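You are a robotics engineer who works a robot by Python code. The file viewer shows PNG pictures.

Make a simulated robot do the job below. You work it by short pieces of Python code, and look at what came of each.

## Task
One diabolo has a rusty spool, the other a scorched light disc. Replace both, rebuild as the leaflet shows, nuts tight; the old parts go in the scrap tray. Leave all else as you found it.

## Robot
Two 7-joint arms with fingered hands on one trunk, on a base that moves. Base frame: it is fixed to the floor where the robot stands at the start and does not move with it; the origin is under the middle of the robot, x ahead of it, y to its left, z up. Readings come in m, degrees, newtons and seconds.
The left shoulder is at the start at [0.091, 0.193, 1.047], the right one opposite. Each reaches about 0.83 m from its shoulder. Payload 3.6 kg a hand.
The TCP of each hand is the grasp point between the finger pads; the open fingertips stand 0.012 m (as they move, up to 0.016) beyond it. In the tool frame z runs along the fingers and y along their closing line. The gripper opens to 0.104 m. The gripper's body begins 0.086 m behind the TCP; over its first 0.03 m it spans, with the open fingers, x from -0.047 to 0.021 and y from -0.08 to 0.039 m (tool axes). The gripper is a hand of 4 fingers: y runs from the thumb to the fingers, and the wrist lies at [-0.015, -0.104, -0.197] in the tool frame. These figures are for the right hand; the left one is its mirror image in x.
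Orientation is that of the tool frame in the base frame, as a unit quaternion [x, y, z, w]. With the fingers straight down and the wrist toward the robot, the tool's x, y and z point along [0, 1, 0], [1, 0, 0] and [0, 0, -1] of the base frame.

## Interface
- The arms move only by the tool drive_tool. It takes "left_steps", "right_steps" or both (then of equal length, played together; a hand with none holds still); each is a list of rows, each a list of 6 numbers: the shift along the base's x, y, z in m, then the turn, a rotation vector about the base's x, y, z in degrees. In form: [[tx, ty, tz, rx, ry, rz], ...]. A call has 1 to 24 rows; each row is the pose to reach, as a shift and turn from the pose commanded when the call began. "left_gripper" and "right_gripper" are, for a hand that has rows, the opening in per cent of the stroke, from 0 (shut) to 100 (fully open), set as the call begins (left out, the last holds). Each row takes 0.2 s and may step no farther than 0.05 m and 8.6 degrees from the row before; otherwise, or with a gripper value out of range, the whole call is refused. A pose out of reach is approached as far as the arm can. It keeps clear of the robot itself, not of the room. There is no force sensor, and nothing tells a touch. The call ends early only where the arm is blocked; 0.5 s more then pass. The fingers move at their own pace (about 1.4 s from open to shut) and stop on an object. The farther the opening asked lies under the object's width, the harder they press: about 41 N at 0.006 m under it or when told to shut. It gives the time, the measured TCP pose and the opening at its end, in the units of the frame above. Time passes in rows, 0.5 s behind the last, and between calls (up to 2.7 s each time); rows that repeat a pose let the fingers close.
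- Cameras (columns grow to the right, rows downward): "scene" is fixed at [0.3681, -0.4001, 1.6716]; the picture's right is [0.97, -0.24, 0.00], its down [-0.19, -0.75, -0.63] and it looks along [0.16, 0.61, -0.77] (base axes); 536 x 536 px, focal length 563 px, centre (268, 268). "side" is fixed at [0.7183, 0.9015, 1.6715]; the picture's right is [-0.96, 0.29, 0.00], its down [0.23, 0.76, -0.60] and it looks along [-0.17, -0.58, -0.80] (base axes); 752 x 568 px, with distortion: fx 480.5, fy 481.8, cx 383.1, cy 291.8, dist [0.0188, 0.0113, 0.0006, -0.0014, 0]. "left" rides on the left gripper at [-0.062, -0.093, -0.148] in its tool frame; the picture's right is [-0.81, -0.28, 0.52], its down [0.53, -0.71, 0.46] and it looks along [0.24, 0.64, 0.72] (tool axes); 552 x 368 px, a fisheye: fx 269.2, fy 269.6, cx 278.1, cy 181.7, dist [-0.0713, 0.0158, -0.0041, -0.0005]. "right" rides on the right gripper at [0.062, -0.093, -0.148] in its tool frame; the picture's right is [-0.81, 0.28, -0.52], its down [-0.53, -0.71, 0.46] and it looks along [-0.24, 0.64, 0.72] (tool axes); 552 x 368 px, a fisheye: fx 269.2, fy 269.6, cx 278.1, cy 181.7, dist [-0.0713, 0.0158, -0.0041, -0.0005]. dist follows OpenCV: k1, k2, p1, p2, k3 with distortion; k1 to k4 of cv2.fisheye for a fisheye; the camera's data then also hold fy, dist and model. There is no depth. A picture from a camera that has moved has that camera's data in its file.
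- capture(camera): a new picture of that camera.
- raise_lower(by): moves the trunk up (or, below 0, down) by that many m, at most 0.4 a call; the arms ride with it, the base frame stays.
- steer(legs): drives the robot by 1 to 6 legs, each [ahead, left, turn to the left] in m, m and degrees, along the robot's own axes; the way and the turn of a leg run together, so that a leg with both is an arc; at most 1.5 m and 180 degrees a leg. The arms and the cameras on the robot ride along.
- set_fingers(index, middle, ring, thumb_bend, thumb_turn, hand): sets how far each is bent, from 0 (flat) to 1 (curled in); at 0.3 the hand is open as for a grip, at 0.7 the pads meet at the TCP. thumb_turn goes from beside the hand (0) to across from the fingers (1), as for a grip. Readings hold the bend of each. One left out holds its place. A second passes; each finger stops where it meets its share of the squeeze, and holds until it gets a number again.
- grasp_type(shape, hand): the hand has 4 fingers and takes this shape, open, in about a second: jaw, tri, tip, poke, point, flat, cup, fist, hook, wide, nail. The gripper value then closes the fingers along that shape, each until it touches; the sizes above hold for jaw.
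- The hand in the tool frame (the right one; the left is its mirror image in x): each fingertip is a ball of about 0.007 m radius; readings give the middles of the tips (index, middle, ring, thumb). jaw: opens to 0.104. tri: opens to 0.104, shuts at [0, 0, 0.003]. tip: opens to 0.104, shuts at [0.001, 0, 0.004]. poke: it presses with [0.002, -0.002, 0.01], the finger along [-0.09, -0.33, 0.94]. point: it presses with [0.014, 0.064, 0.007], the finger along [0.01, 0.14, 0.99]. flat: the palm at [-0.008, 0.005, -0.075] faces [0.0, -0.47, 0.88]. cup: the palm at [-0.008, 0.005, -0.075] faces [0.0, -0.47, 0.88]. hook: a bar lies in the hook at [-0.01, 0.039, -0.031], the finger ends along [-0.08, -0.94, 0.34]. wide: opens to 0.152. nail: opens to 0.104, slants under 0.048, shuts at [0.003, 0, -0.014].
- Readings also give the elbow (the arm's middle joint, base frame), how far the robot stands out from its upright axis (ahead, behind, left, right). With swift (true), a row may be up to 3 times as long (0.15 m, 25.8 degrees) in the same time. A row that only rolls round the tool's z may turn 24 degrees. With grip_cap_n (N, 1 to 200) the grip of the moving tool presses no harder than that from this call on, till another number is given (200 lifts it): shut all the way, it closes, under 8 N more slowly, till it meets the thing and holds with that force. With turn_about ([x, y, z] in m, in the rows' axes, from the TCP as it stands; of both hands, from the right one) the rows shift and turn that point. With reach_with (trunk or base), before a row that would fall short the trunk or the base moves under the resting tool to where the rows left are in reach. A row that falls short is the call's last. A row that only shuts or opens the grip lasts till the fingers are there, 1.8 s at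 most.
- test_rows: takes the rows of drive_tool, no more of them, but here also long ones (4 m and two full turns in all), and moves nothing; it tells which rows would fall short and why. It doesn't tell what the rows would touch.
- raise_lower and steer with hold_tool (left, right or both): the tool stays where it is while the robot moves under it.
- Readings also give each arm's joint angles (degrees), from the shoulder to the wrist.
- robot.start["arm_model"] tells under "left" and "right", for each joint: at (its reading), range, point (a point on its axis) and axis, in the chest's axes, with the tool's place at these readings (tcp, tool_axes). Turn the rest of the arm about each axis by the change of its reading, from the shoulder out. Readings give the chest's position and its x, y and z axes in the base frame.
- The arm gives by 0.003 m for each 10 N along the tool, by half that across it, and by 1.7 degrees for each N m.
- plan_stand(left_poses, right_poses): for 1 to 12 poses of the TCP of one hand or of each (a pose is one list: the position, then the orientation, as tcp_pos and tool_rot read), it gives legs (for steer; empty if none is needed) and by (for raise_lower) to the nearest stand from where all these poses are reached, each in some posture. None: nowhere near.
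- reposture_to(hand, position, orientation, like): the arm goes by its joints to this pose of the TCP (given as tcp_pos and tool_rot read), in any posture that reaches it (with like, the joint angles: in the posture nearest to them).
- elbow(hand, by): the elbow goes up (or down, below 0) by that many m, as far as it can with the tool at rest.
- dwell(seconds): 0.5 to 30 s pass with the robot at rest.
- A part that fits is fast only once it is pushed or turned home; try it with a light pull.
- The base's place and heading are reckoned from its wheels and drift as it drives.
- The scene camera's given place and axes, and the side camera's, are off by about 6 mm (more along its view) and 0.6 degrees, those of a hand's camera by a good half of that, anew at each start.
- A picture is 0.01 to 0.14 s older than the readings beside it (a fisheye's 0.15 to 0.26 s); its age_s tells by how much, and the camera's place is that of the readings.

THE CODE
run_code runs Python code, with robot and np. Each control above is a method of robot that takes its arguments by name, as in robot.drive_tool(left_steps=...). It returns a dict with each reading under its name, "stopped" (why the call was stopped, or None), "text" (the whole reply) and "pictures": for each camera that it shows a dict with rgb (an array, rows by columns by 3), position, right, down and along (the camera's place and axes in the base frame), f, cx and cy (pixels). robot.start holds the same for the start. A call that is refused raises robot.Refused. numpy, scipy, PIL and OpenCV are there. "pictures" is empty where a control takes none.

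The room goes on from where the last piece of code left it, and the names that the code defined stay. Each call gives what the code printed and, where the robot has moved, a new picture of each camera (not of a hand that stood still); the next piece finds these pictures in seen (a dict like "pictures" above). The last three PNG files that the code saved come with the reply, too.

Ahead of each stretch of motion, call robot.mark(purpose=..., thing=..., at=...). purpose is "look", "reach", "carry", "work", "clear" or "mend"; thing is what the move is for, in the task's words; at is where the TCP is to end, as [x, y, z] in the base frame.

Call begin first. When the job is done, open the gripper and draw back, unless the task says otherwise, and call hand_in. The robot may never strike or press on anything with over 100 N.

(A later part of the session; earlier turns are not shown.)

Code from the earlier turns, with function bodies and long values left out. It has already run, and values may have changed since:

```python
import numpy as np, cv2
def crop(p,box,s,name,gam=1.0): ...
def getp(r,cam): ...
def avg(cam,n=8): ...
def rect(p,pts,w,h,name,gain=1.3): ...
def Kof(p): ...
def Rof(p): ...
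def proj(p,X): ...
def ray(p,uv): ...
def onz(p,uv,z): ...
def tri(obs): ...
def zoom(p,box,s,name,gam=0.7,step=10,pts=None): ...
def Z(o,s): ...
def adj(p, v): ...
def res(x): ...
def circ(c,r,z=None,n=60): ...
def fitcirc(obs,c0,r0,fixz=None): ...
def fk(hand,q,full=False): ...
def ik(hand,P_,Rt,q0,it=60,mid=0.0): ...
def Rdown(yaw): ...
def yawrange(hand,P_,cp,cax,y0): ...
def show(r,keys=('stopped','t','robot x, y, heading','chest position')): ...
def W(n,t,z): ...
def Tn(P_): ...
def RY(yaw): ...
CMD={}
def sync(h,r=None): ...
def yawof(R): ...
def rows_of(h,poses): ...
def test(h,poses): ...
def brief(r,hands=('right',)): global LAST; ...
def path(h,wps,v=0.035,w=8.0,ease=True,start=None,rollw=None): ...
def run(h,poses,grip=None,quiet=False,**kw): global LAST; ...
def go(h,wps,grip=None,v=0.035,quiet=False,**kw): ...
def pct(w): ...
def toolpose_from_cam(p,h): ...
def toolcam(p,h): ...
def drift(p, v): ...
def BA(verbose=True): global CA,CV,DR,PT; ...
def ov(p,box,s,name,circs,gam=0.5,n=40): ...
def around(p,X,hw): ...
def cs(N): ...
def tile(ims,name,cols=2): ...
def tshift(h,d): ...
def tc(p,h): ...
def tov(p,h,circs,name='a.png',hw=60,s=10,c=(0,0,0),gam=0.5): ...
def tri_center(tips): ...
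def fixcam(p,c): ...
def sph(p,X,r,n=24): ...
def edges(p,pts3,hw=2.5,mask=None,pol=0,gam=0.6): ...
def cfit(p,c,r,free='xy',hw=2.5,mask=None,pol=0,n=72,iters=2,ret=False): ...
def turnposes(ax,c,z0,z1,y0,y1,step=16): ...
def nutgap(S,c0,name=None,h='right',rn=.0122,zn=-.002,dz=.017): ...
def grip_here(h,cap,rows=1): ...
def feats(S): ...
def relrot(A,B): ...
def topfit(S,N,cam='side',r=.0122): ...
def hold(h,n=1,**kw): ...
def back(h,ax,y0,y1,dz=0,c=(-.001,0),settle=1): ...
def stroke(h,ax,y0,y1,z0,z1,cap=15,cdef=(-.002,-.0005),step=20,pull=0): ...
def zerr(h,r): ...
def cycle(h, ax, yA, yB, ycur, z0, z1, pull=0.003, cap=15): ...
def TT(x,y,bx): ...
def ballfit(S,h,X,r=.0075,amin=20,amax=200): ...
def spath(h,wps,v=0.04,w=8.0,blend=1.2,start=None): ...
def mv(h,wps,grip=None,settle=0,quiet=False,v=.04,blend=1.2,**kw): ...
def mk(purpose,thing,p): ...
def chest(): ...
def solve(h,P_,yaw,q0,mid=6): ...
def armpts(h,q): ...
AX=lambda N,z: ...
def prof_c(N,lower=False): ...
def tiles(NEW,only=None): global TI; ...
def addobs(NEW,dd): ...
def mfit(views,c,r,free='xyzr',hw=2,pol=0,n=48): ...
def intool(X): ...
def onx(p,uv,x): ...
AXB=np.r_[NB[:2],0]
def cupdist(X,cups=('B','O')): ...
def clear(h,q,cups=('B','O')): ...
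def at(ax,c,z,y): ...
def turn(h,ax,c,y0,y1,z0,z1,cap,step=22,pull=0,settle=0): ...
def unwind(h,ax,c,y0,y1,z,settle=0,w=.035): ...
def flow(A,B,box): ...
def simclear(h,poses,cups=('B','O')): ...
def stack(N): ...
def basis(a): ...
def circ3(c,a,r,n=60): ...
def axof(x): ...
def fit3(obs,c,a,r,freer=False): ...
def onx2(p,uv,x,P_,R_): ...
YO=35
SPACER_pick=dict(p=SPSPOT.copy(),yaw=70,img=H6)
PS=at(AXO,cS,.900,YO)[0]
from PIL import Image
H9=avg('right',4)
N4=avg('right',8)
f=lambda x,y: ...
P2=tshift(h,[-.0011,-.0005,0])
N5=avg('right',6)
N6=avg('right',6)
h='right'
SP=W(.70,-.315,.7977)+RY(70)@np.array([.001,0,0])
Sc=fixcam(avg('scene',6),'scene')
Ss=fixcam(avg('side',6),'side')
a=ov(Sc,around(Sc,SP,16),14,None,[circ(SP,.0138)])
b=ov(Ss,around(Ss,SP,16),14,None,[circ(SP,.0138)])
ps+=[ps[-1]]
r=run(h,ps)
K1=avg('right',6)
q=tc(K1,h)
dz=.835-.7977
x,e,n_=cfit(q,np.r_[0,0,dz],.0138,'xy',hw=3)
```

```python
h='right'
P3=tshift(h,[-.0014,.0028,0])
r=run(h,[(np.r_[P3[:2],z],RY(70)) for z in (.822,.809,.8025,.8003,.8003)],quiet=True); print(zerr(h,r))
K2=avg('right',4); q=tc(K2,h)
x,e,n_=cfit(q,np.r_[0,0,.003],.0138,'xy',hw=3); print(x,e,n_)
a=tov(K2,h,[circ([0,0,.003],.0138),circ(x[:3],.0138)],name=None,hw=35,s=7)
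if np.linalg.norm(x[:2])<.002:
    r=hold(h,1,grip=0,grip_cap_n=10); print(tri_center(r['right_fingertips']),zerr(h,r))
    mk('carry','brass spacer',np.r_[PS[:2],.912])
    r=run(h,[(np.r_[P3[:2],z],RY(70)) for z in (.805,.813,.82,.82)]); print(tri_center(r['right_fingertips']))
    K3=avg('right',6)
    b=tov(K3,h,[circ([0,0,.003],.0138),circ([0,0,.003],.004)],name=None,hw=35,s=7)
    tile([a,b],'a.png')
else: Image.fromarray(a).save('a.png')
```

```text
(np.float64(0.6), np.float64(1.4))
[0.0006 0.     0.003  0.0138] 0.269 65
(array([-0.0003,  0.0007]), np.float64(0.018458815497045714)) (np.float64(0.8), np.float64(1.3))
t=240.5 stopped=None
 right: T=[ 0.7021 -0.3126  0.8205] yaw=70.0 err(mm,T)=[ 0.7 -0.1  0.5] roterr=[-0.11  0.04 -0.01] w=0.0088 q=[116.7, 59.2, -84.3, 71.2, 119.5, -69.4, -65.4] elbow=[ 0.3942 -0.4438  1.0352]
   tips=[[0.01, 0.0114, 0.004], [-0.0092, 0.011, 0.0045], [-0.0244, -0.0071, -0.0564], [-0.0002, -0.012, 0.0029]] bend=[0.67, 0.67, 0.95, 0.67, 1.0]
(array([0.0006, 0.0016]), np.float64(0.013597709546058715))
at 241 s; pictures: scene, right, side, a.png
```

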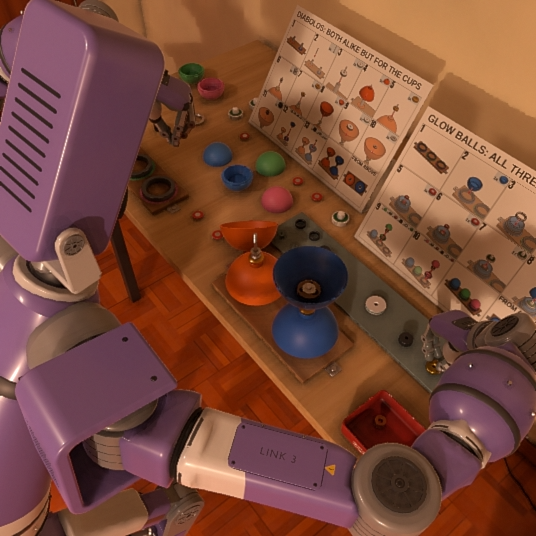

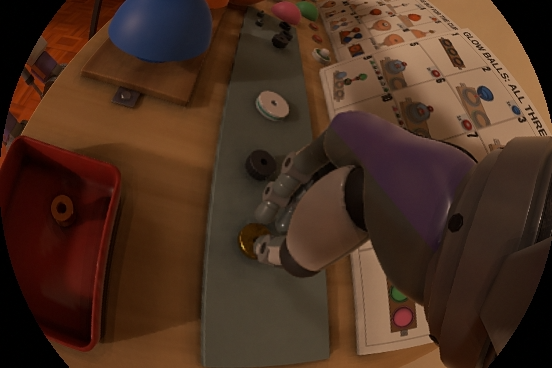

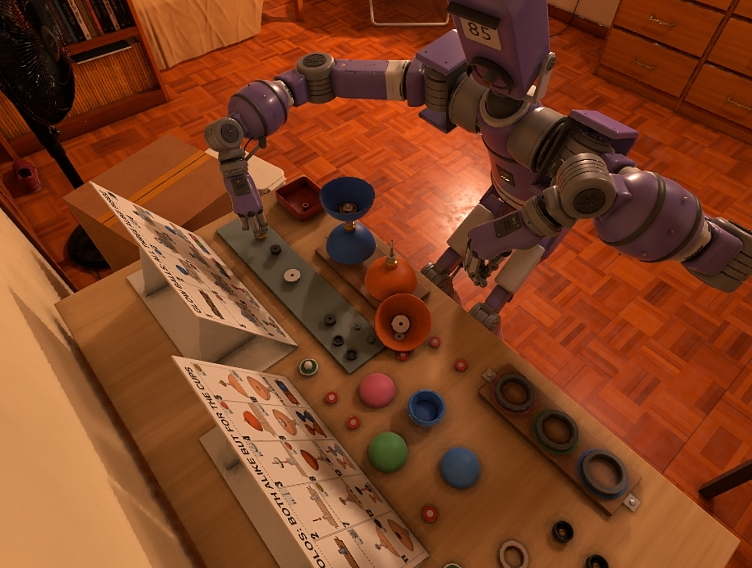

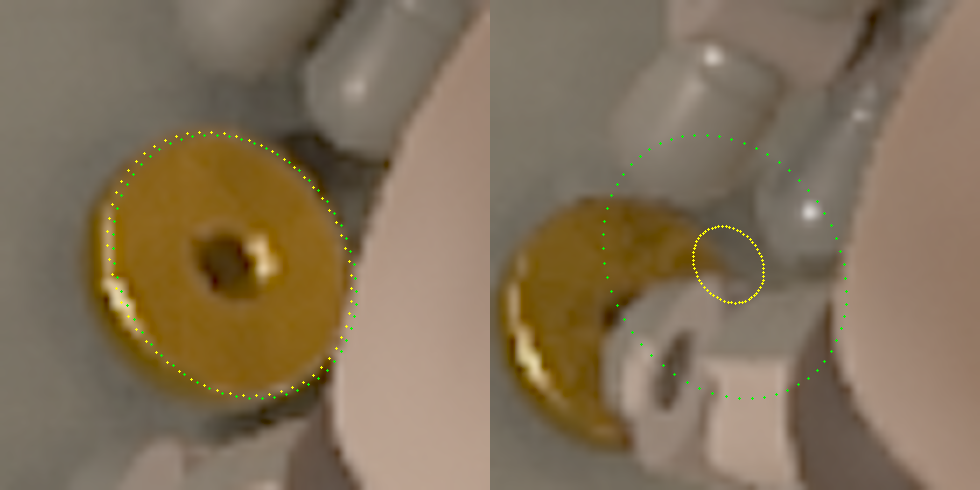

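```python
h='right'
mk('mend','brass spacer',np.r_[P3[:2],.78])
r=run(h,[(np.r_[P3[:2],z],RY(70)) for z in (.832,.838)],quiet=True)
r=robot.grasp_type(shape='nail',hand='right'); brief(r)
r=run(h,[(np.r_[P3[:2],z],RY(70)) for z in (.832,.822,.813,.808,.808,.808)],grip=pct(.038),grip_cap_n=200)
K4=avg('right',6); q=tc(K4,h); dz=.808-.7972; tips=np.array(r['right_fingertips'])
x,e,n_=cfit(q,np.r_[0,0,dz],.0138,'xy',hw=3); print(x,e,n_)
tov(K4,h,[circ([0,0,dz],.0138),circ(x[:3],.0138)]+[sph(q,tips[i],.007) for i in (0,1,3)],name='a.png',hw=70,s=7,c=(0,0,-.005))
```

```text
t=242.5 stopped=None
 right: T=[ 0.7013 -0.3132  0.8367] yaw=70.0 err(mm,T)=[-0.  -0.7 -1.3] roterr=[-0.11  0.04 -0.01] w=0.0946 q=[118.1, 59.4, -83.5, 71.6, 119.1, -71.2, -64.0] elbow=[ 0.3929 -0.4462  1.0399]
   tips=[[0.0011, 0.0555, 0.0031], [-0.0092, -0.0036, -0.0459], [-0.0253, -0.0071, -0.0559], [0.0, -0.0549, 0.0031]] bend=[0.32, 0.92, 0.95, 0.33, 0.98]
t=244.3 stopped=None
 right: T=[ 0.7012 -0.3141  0.8075] yaw=70.0 err(mm,T)=[-0.1 -1.6 -0.5] roterr=[-0.11  0.04 -0.01] w=0.032 q=[116.6, 59.4, -86.3, 71.4, 120.6, -67.7, -66.5] elbow=[ 0.394  -0.4462  1.0313]
   tips=[[0.0024, 0.0204, -0.0147], [-0.0096, -0.0042, -0.0487], [-0.025, -0.0073, -0.0568], [0.0011, -0.0223, -0.0153]] bend=[0.72, 0.94, 0.96, 0.47, 1.0]
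[-0.0004  0.0006  0.0108  0.0138] 0.233 56
at 244 s; pictures: scene, right, side, a.png
```

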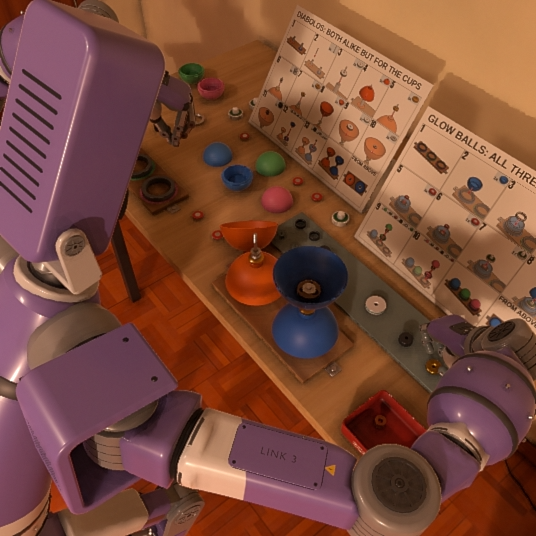

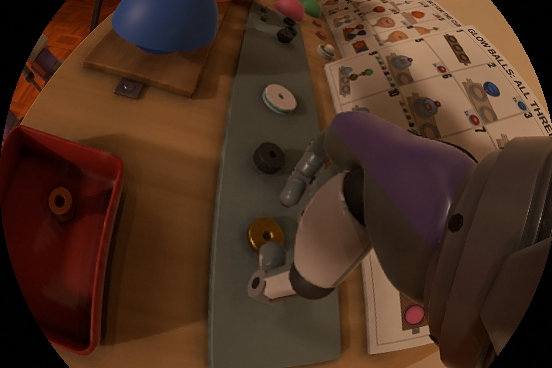

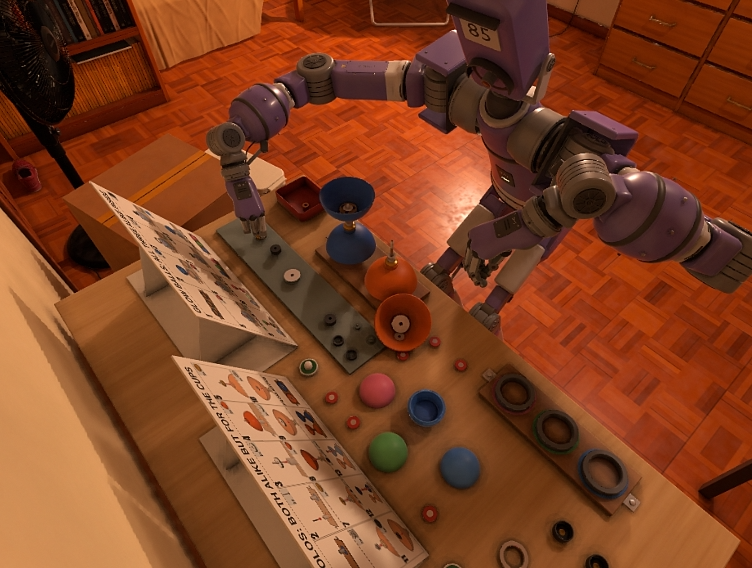

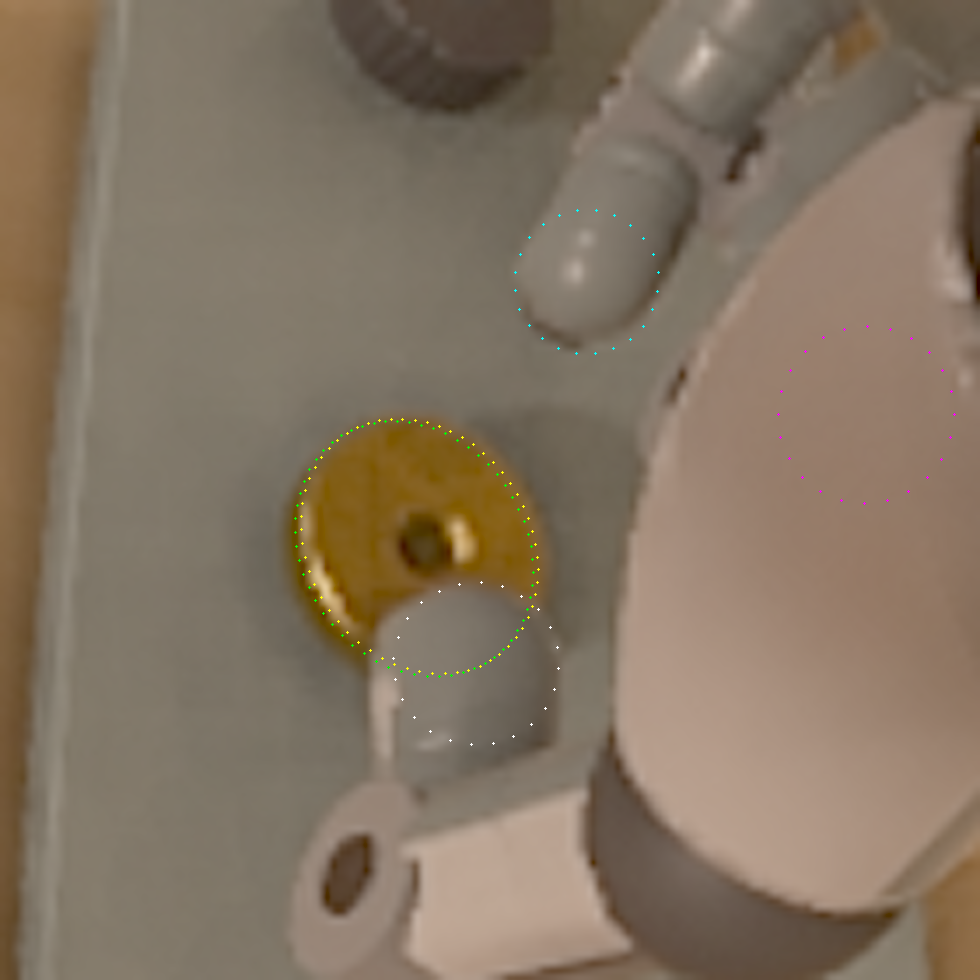

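```python
h='right'
P4=tshift(h,[-.0026,.0012,0])
r=run(h,[(np.r_[P4[:2],z],RY(70)) for z in (.802,.794,.787,.783,.781,.781)],grip=pct(.046)); print(zerr(h,r))
K5=avg('right',6); q=tc(K5,h); dz=.781-.7972; tips=np.array(r['right_fingertips'])
x,e,n_=cfit(q,np.r_[0.002,-.001,dz],.0138,'xy',hw=3); print(x,e,n_)
tov(K5,h,[circ([0.002,-.001,dz],.0138),circ(x[:3],.0138)]+[sph(q,tips[i],.007) for i in (0,3)],name='a.png',hw=55,s=9,c=(0,0,-.015))
```

```text
t=245.6 stopped=None
 right: T=[ 0.7037 -0.3126  0.7815] yaw=70.0 err(mm,T)=[-0.5 -0.4  0.5] roterr=[-0.11  0.04 -0.01] w=0.0453 q=[113.3, 57.8, -85.8, 69.0, 120.7, -65.7, -69.0] elbow=[ 0.3955 -0.4387  1.018 ]
   tips=[[0.0012, 0.0302, -0.0144], [-0.0089, -0.0034, -0.0466], [-0.0247, -0.0073, -0.0564], [0.0016, -0.03, -0.015]] bend=[0.61, 0.93, 0.95, 0.4, 1.0]
(np.float64(0.5), np.float64(1.7))
[ 0.0022 -0.0029 -0.0162  0.0138] 0.387 60
at 246 s; pictures: scene, right, side, a.png
```

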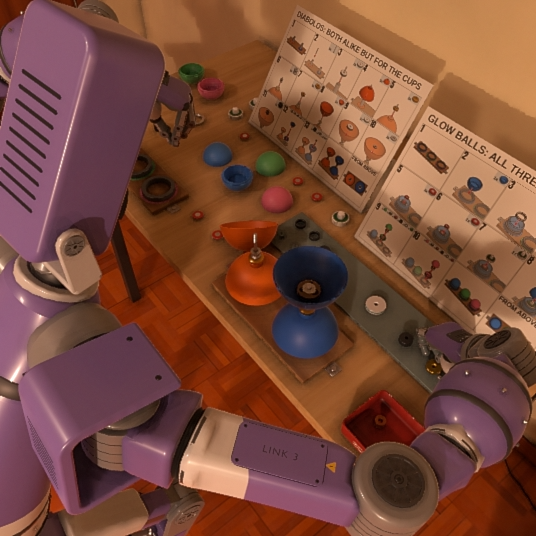

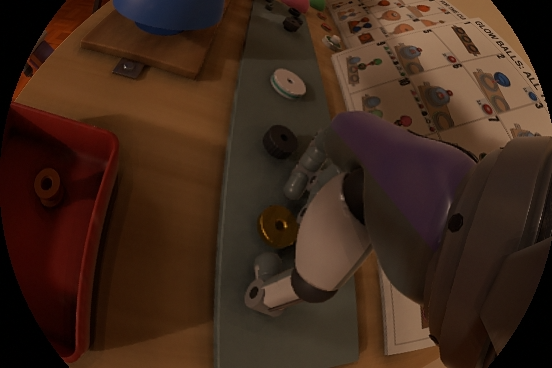

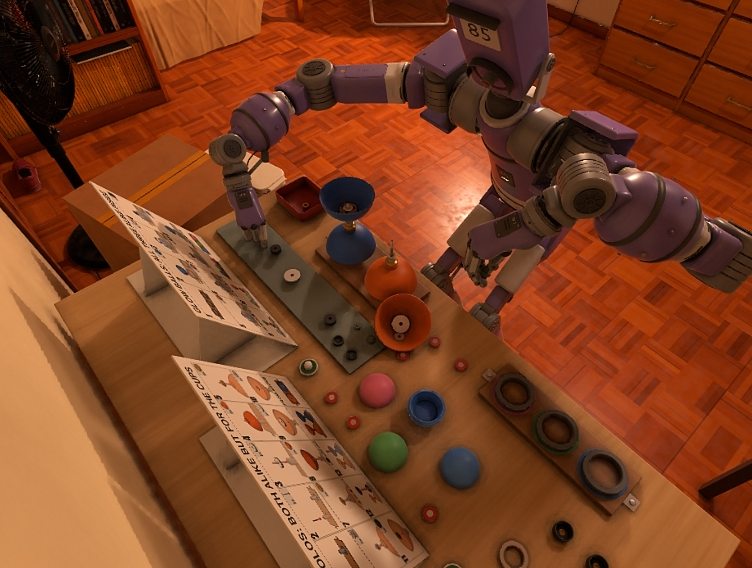

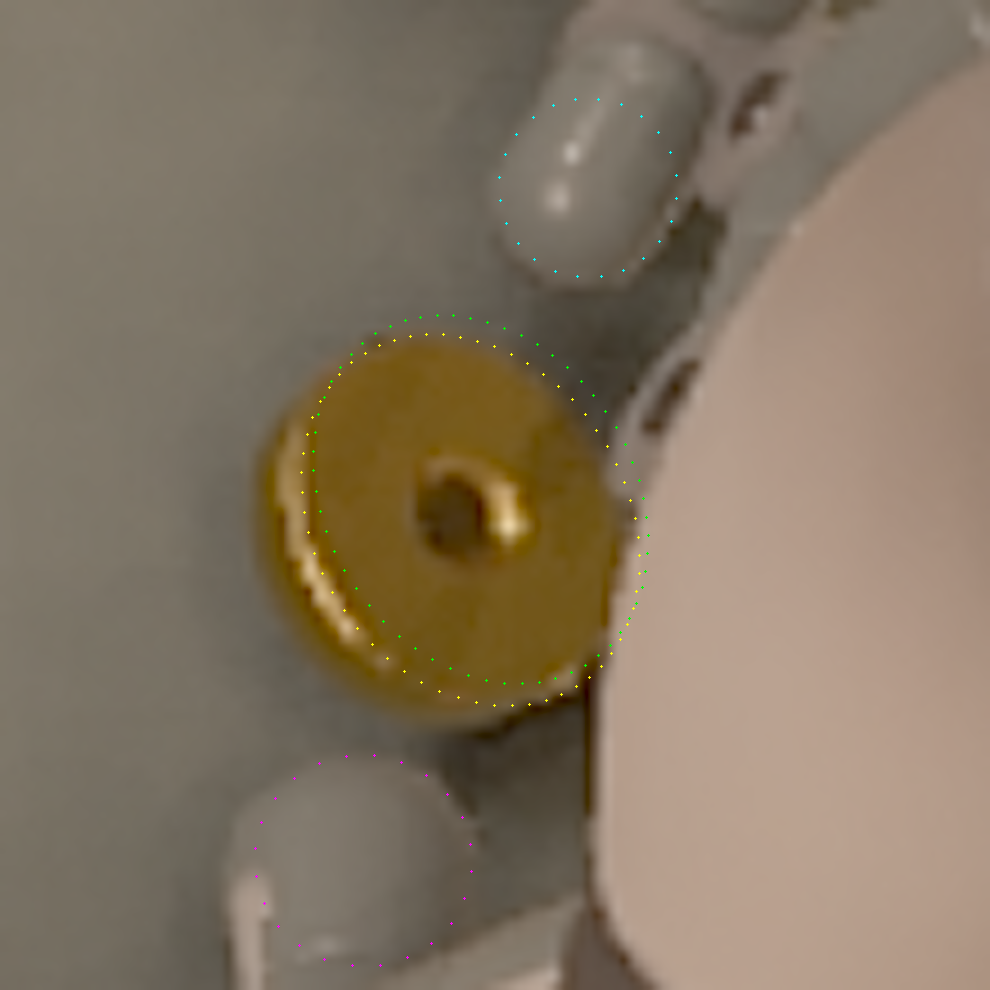

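```python
h='right'
P5=tshift(h,[0,-.0012,0])
r=run(h,[(np.r_[P5[:2],z],RY(70)) for z in (.7782,.7782)],quiet=True); print(zerr(h,r),r['right_fingertips'])
K6=avg('right',4)
r=hold(h,1,grip=0,grip_cap_n=5); print(zerr(h,r),r['right_fingertips'],r['right_gripper_width'])
K7=avg('right',4)
r=run(h,[(np.r_[P5[:2],z],RY(70)) for z in (.784,.792,.798,.798)]); print(zerr(h,r))
K8=avg('right',6); tips=np.array(r['right_fingertips'])
ims=[tov(K,h,[circ([0.002,-.001,-.018],.0138)],name=None,hw=45,s=6,c=(0,0,-.015)) for K in (K5,K6,K7,K8)]
tile(ims,'a.png')
```

```text
(np.float64(2.8), np.float64(3.9)) [[0.0012, 0.0302, -0.0144], [-0.0089, -0.0034, -0.0466], [-0.0247, -0.0073, -0.0564], [0.0016, -0.03, -0.015]]
(np.float64(1.7), np.float64(3.9)) [[0.0016, 0.023, -0.0137], [-0.0089, -0.0034, -0.0466], [-0.0247, -0.0073, -0.0564], [0.0011, -0.0247, -0.0152]] 0.037
t=248.4 stopped=None
 right: T=[ 0.7025 -0.3133  0.7983] yaw=70.0 err(mm,T)=[-1.2  0.1  0.3] roterr=[-0.11  0.04 -0.01] w=0.0211 q=[114.7, 58.6, -84.9, 70.0, 120.0, -67.5, -67.5] elbow=[ 0.393  -0.4444  1.0252]
   tips=[[0.0029, 0.0178, -0.0126], [-0.0084, -0.004, -0.0524], [-0.0254, -0.0071, -0.0606], [0.0026, -0.0188, -0.0149]] bend=[0.72, 0.97, 0.99, 0.5, 1.0]
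(np.float64(0.3), np.float64(1.3))
at 248 s; pictures: scene, right, side, a.png
```

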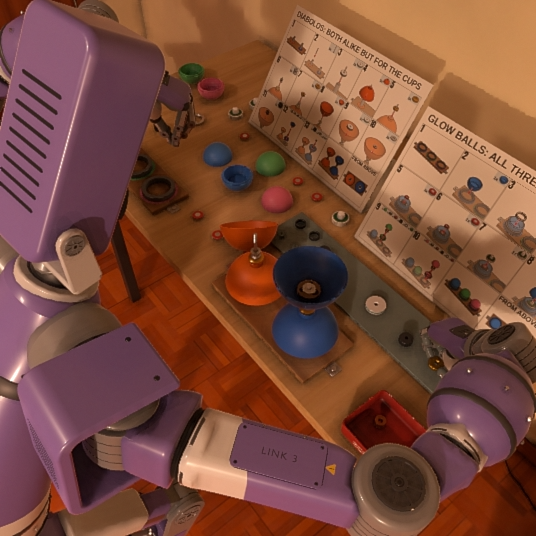

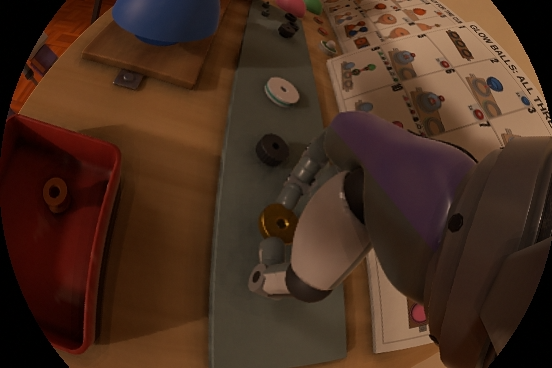

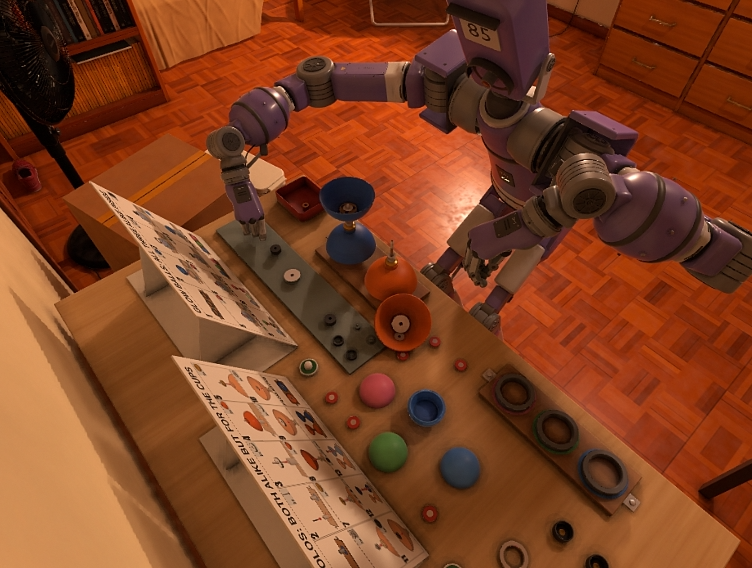

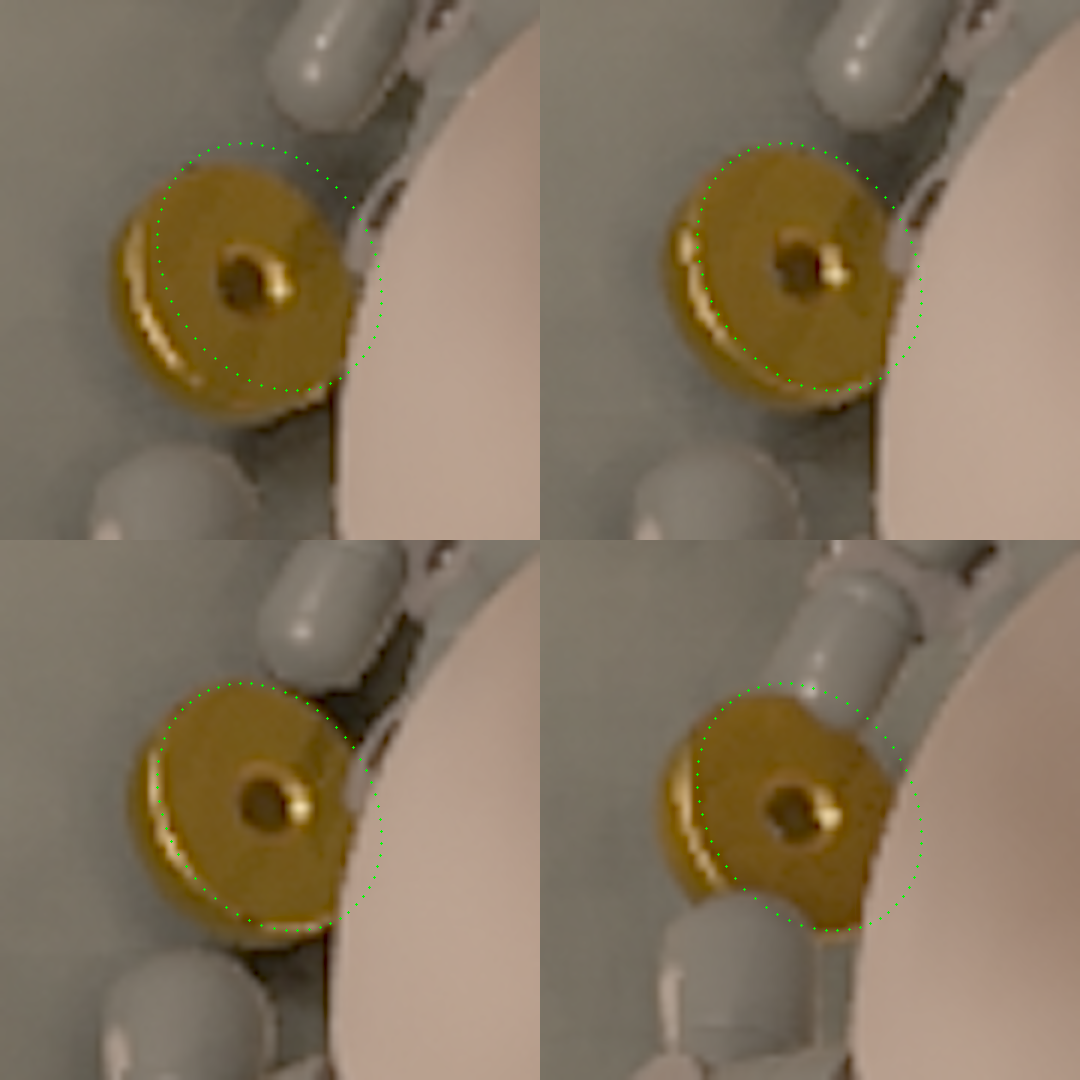

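```python
h='right'
K8=avg('right',12); q=tc(K8,h)
zoom(K8,(250,195,310,255),16,'a.png',gam=.6,step=5)
Sc=fixcam(avg('scene',8),'scene'); Ss=fixcam(avg('side',8),'side')
Xs=tshift(h,[.0027,-.0005,-.014])
a=ov(Sc,around(Sc,Xs,20),12,None,[circ(Xs,.0138)]); b=ov(Ss,around(Ss,Xs,20),12,None,[circ(Xs,.0138)]); tile([a,b],'b.png')
```

```text
at 248 s; pictures: a.png, b.png
```

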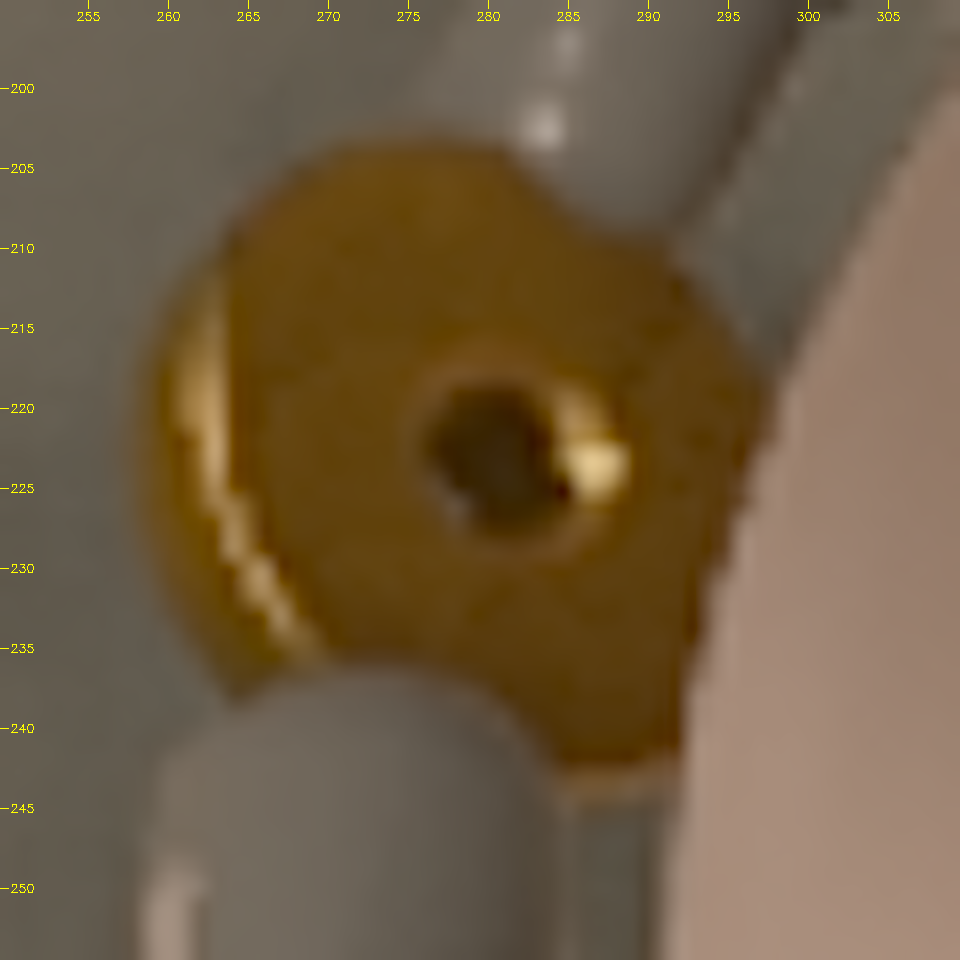

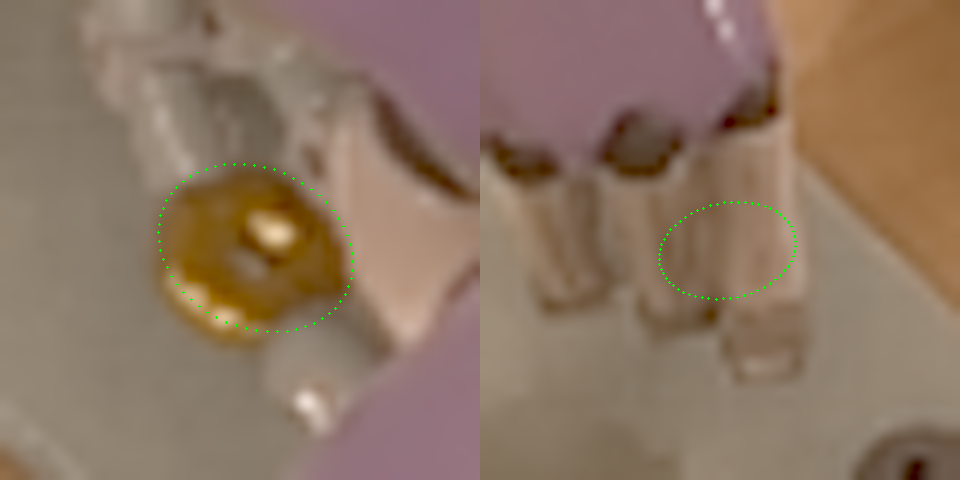

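```python
def fitface(K,c0,r,hw=2.0,keep=None,a0=(0,0,1.)):
    q=tc(K,'right'); return q
q=tc(K8,h)
uv=np.array([(265,208.2),(270,204.3),(275,202.8),(280,203.4),(292.8,210.8),(295,214),(297.3,217.3),(291,244.1),(286,244.3)])
uvh=np.array([(262.3,215),(262.5,222),(263.9,228),(265.8,231.8),(267.8,234.8)])
for rr in (.0135,.0138):
    c_,a_,r_,e=fit3([(q,np.r_[uv,uvh+[-.5,.2]])],np.array([.0027,-.0005,-.014]),np.array([0,0,1.]),rr)
    print(c_,a_,np.degrees(np.arccos(a_[2])),e)
for z in (-.012,-.014,-.016): print(onz(q,(281.8,222.6),z))
ov(q,(250,195,310,255),16,'a.png',[circ3(c_,a_,.0138),circ3(c_,a_,.0044),circ3(c_+a_*.0055,a_,.0138)],gam=.6)
zoom(K6,(250,195,310,255),16,'b.png',gam=.6,step=5)
```

```text
[ 0.0053 -0.0064 -0.0229] [-0.0149 -0.0266  0.9995] 1.749332215606397 0.08640386223838183
[ 0.0041 -0.0045 -0.0201] [-0.0149 -0.0266  0.9995] 1.7493302773972517 0.08640385201301426
[ 0.0008  0.0015 -0.012 ]
[ 0.0016  0.0002 -0.014 ]
[ 0.0025 -0.0012 -0.016 ]
at 248 s; pictures: a.png, b.png
```

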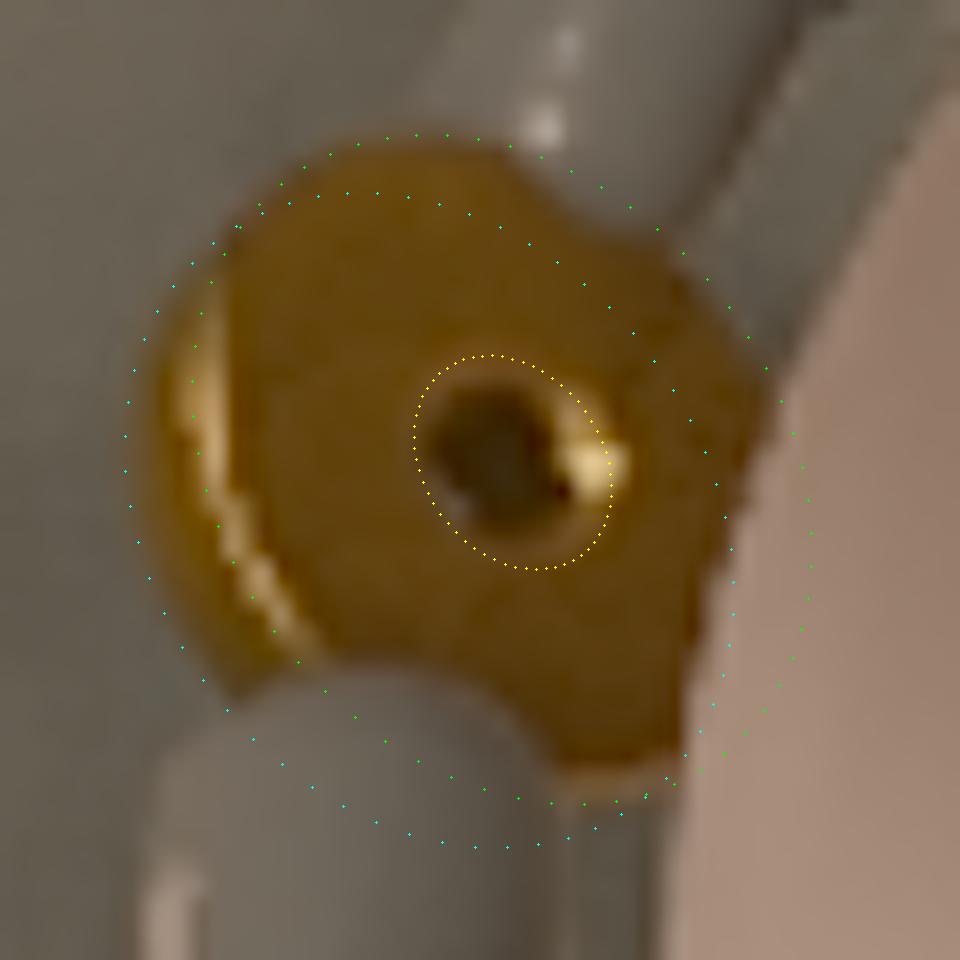

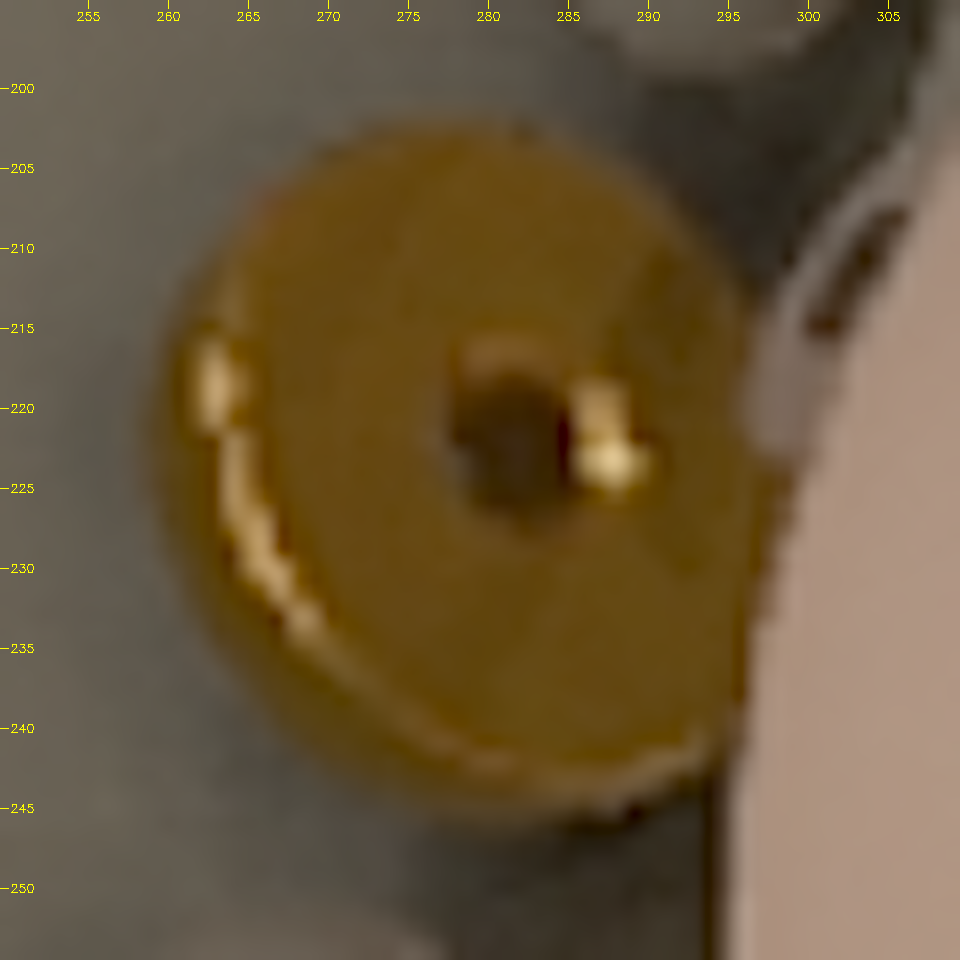

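```python
h='right'
cK=np.array([.0021,-.0005])
AXR=P2+RY(YO)@np.array([-.0002,.0026,0]); AXR[2]=0; print(Tn(AXR),Tn(PS))
P1=at(AXR,cK,.966,YO)[0]
mk('carry','brass spacer',at(AXR,cK,.905,YO)[0])
ps=spath(h,[(np.r_[P5[:2],.90],70),(W(.68,-.24,1.008),62),(W(.60,-.04,1.01),42),(np.r_[P1[:2],1.0],YO),(P1,YO,.025)]); ps+=[ps[-1]]*2
print(len(ps),simclear(h,ps,('B',)))
r=run(h,ps)
K9=avg('right',8); q=tc(K9,h)
dz=.966-.9465
print(flow(K8,K9,(274,214,292,232)))
c1=tov(K9,h,[circ([*cK,dz],.003),circ([*cK,.966-.9005],.009),circ([*cK,-.015],.014),circ([*cK,-.015],.0044)],name='a.png',hw=45,s=11,c=(0,0,.015))
```

```text
[0.5669 0.0211 0.    ] [0.567  0.0222 0.9   ]
18 ({'fore': 0.101, 'up': 0.156, 'cam': 0.16, 'hand': 0.073}, array([134.,  33., -78., 125.,  75., -80.,  59.]), array([ 0.48, -0.34,  1.11]))
t=252.2 stopped=None
 right: T=[0.5705 0.0206 0.9656] yaw=34.8 err(mm,T)=[ 1.9  0.9 -0.4] roterr=[-0.09  0.07 -0.2 ] w=0.0207 q=[147.3, 33.4, -92.5, 124.6, 79.0, -67.9, 62.1] elbow=[ 0.4671 -0.3386  1.1646]
   tips=[[0.002, 0.0172, -0.0119], [-0.0082, -0.003, -0.0576], [-0.0245, -0.0049, -0.064], [0.0026, -0.0188, -0.0149]] bend=[0.72, 0.99, 1.0, 0.5, 1.0]
[-0.71 -1.97]
at 252 s; pictures: scene, right, side, a.png
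```

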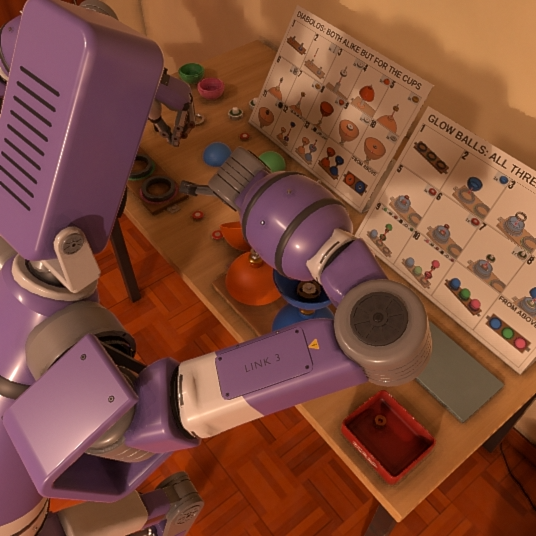

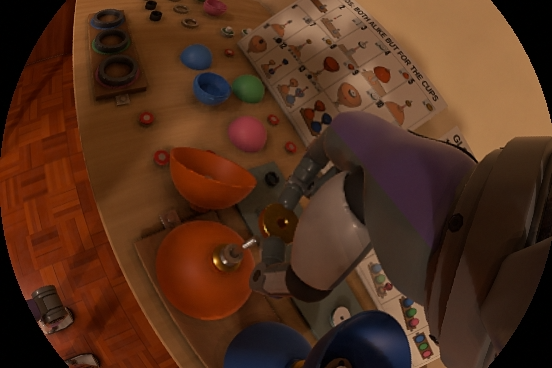

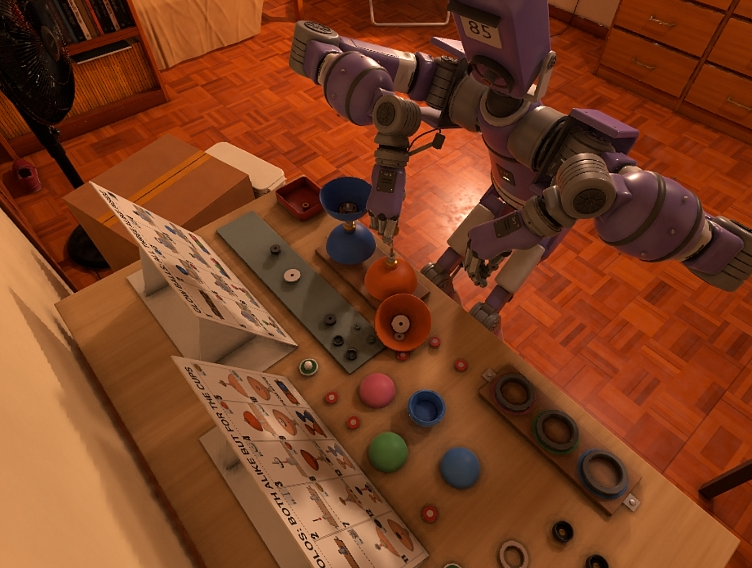

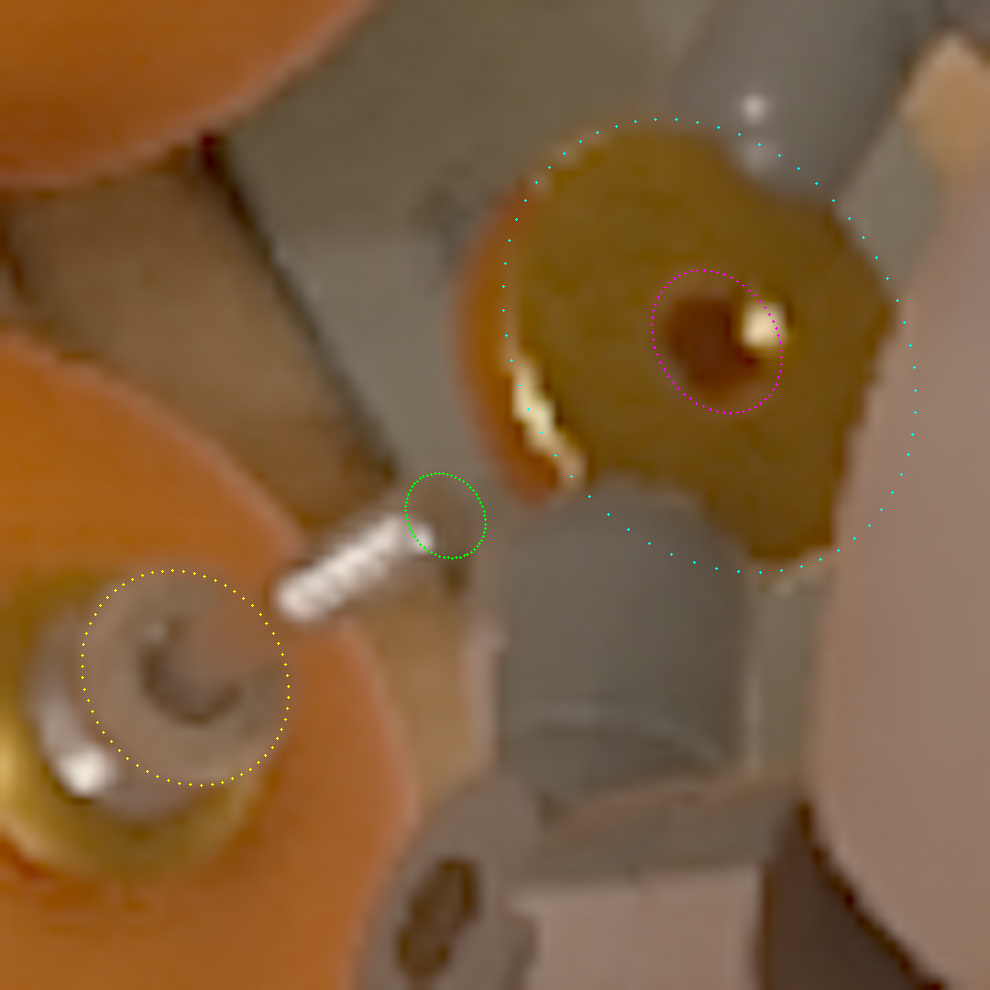

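```python
h='right'
r=run(h,[(np.r_[P1[:2],z],RY(YO)) for z in (.956,.947,.942,.938,.934,.934)],quiet=True); print(zerr(h,r),r['right_fingertips'])
K10=avg('right',6)
tile([zoom(K9,(235,195,305,265),7,None,gam=.6,step=10),zoom(K10,(235,195,305,265),7,None,gam=.6,step=10)],'a.png')
```

```text
(np.float64(0.9), np.float64(0.3)) [[0.002, 0.0172, -0.0119], [-0.0082, -0.003, -0.0576], [-0.0245, -0.0049, -0.064], [0.0026, -0.0188, -0.0149]]
at 254 s; pictures: scene, right, side, a.png
```

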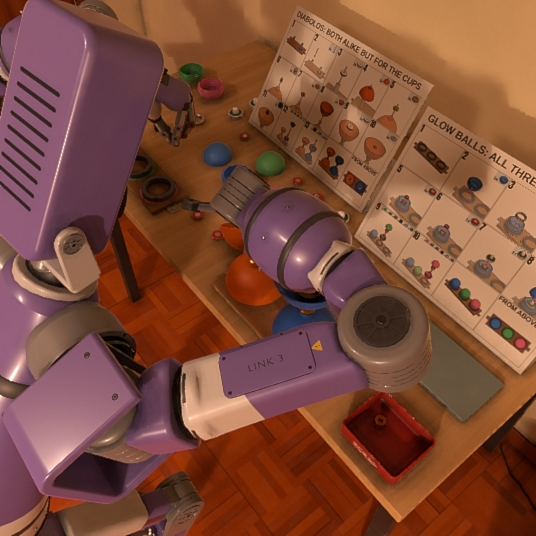

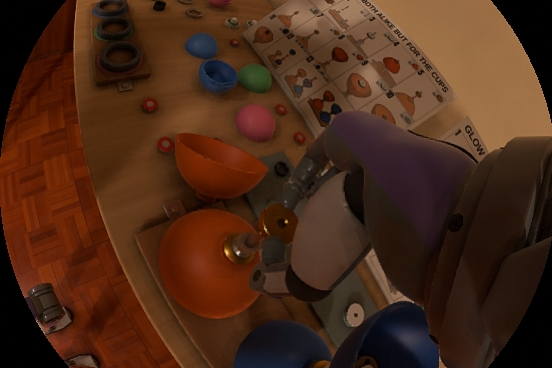

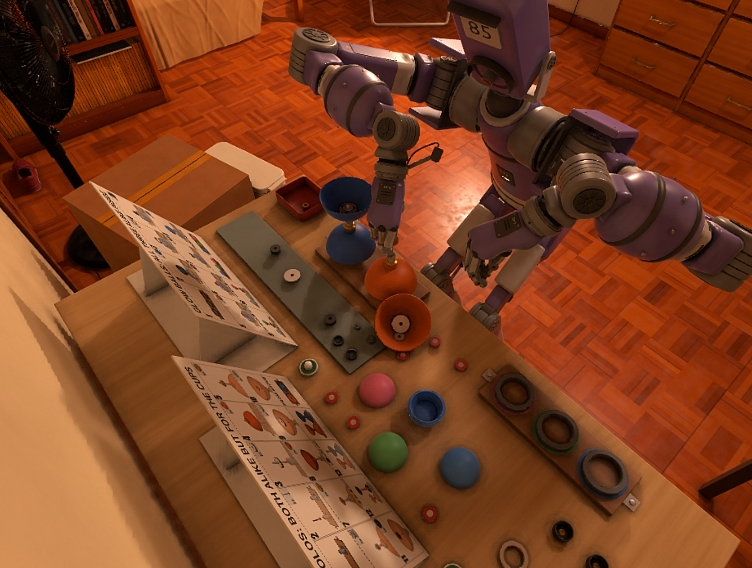

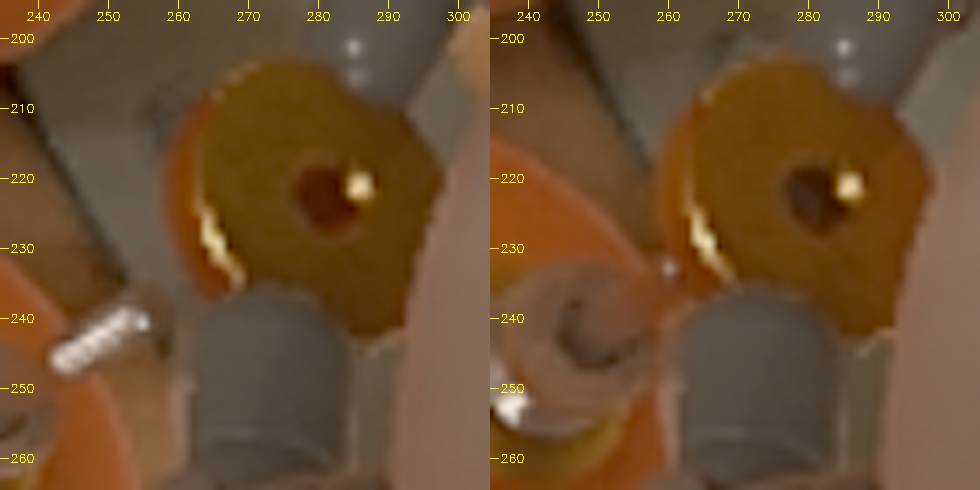

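```python
h='right'
r=run(h,[(np.r_[P1[:2],z],RY(YO)) for z in (.926,.915,.905,.900)],quiet=True); print(zerr(h,r),r['right_fingertips'])
K11=avg('right',3)
mk('clear','brass spacer',np.r_[P1[:2],1.03])
r=run(h,[CMD[h]]*2,grip=pct(.048),quiet=True); print(r['right_gripper_width'])
K12=avg('right',3)
YB=35
mk('reach','scorched disc',AX(AXB,.937))
ps=spath(h,[(np.r_[P1[:2],.97],YO,.03),(np.r_[P1[:2],1.02],YO),(AX(AXB,1.03),YB)])
print(len(ps),simclear(h,ps,('B',)))
r=run(h,ps,quiet=True)
r=robot.grasp_type(shape='tri',hand='right'); brief(r)
tile([zoom(K11,(235,195,305,265),7,None,gam=.6,step=10),zoom(K12,(235,195,305,265),7,None,gam=.6,step=10)],'a.png')
```

```text
(np.float64(1.1), np.float64(1.7)) [[0.002, 0.0164, -0.0145], [-0.0082, -0.003, -0.0576], [-0.0245, -0.0049, -0.064], [0.0026, -0.0188, -0.0149]]
0.0482
9 ({'fore': 0.074, 'up': 0.172, 'cam': 0.122, 'hand': 0.041}, array([139.,  58., -71., 126.,  94., -80.,  37.]), array([ 0.39, -0.44,  1.12]))
t=259.7 stopped=None
 right: T=[ 0.566  -0.122   1.0302] yaw=34.9 err(mm,T)=[-0.9 -1.1  0.2] roterr=[-0.01  0.16 -0.09] w=0.0944 q=[150.2, 59.0, -82.7, 125.4, 96.8, -74.9, 35.8] elbow=[ 0.3733 -0.4424  1.1363]
   tips=[[0.0083, 0.0583, 0.0031], [-0.0088, 0.0523, 0.0049], [-0.0253, -0.0067, -0.0562], [0.0016, -0.0583, 0.0021]] bend=[0.32, 0.34, 0.95, 0.33, 0.97]
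at 260 s; pictures: scene, right, side, a.png
```

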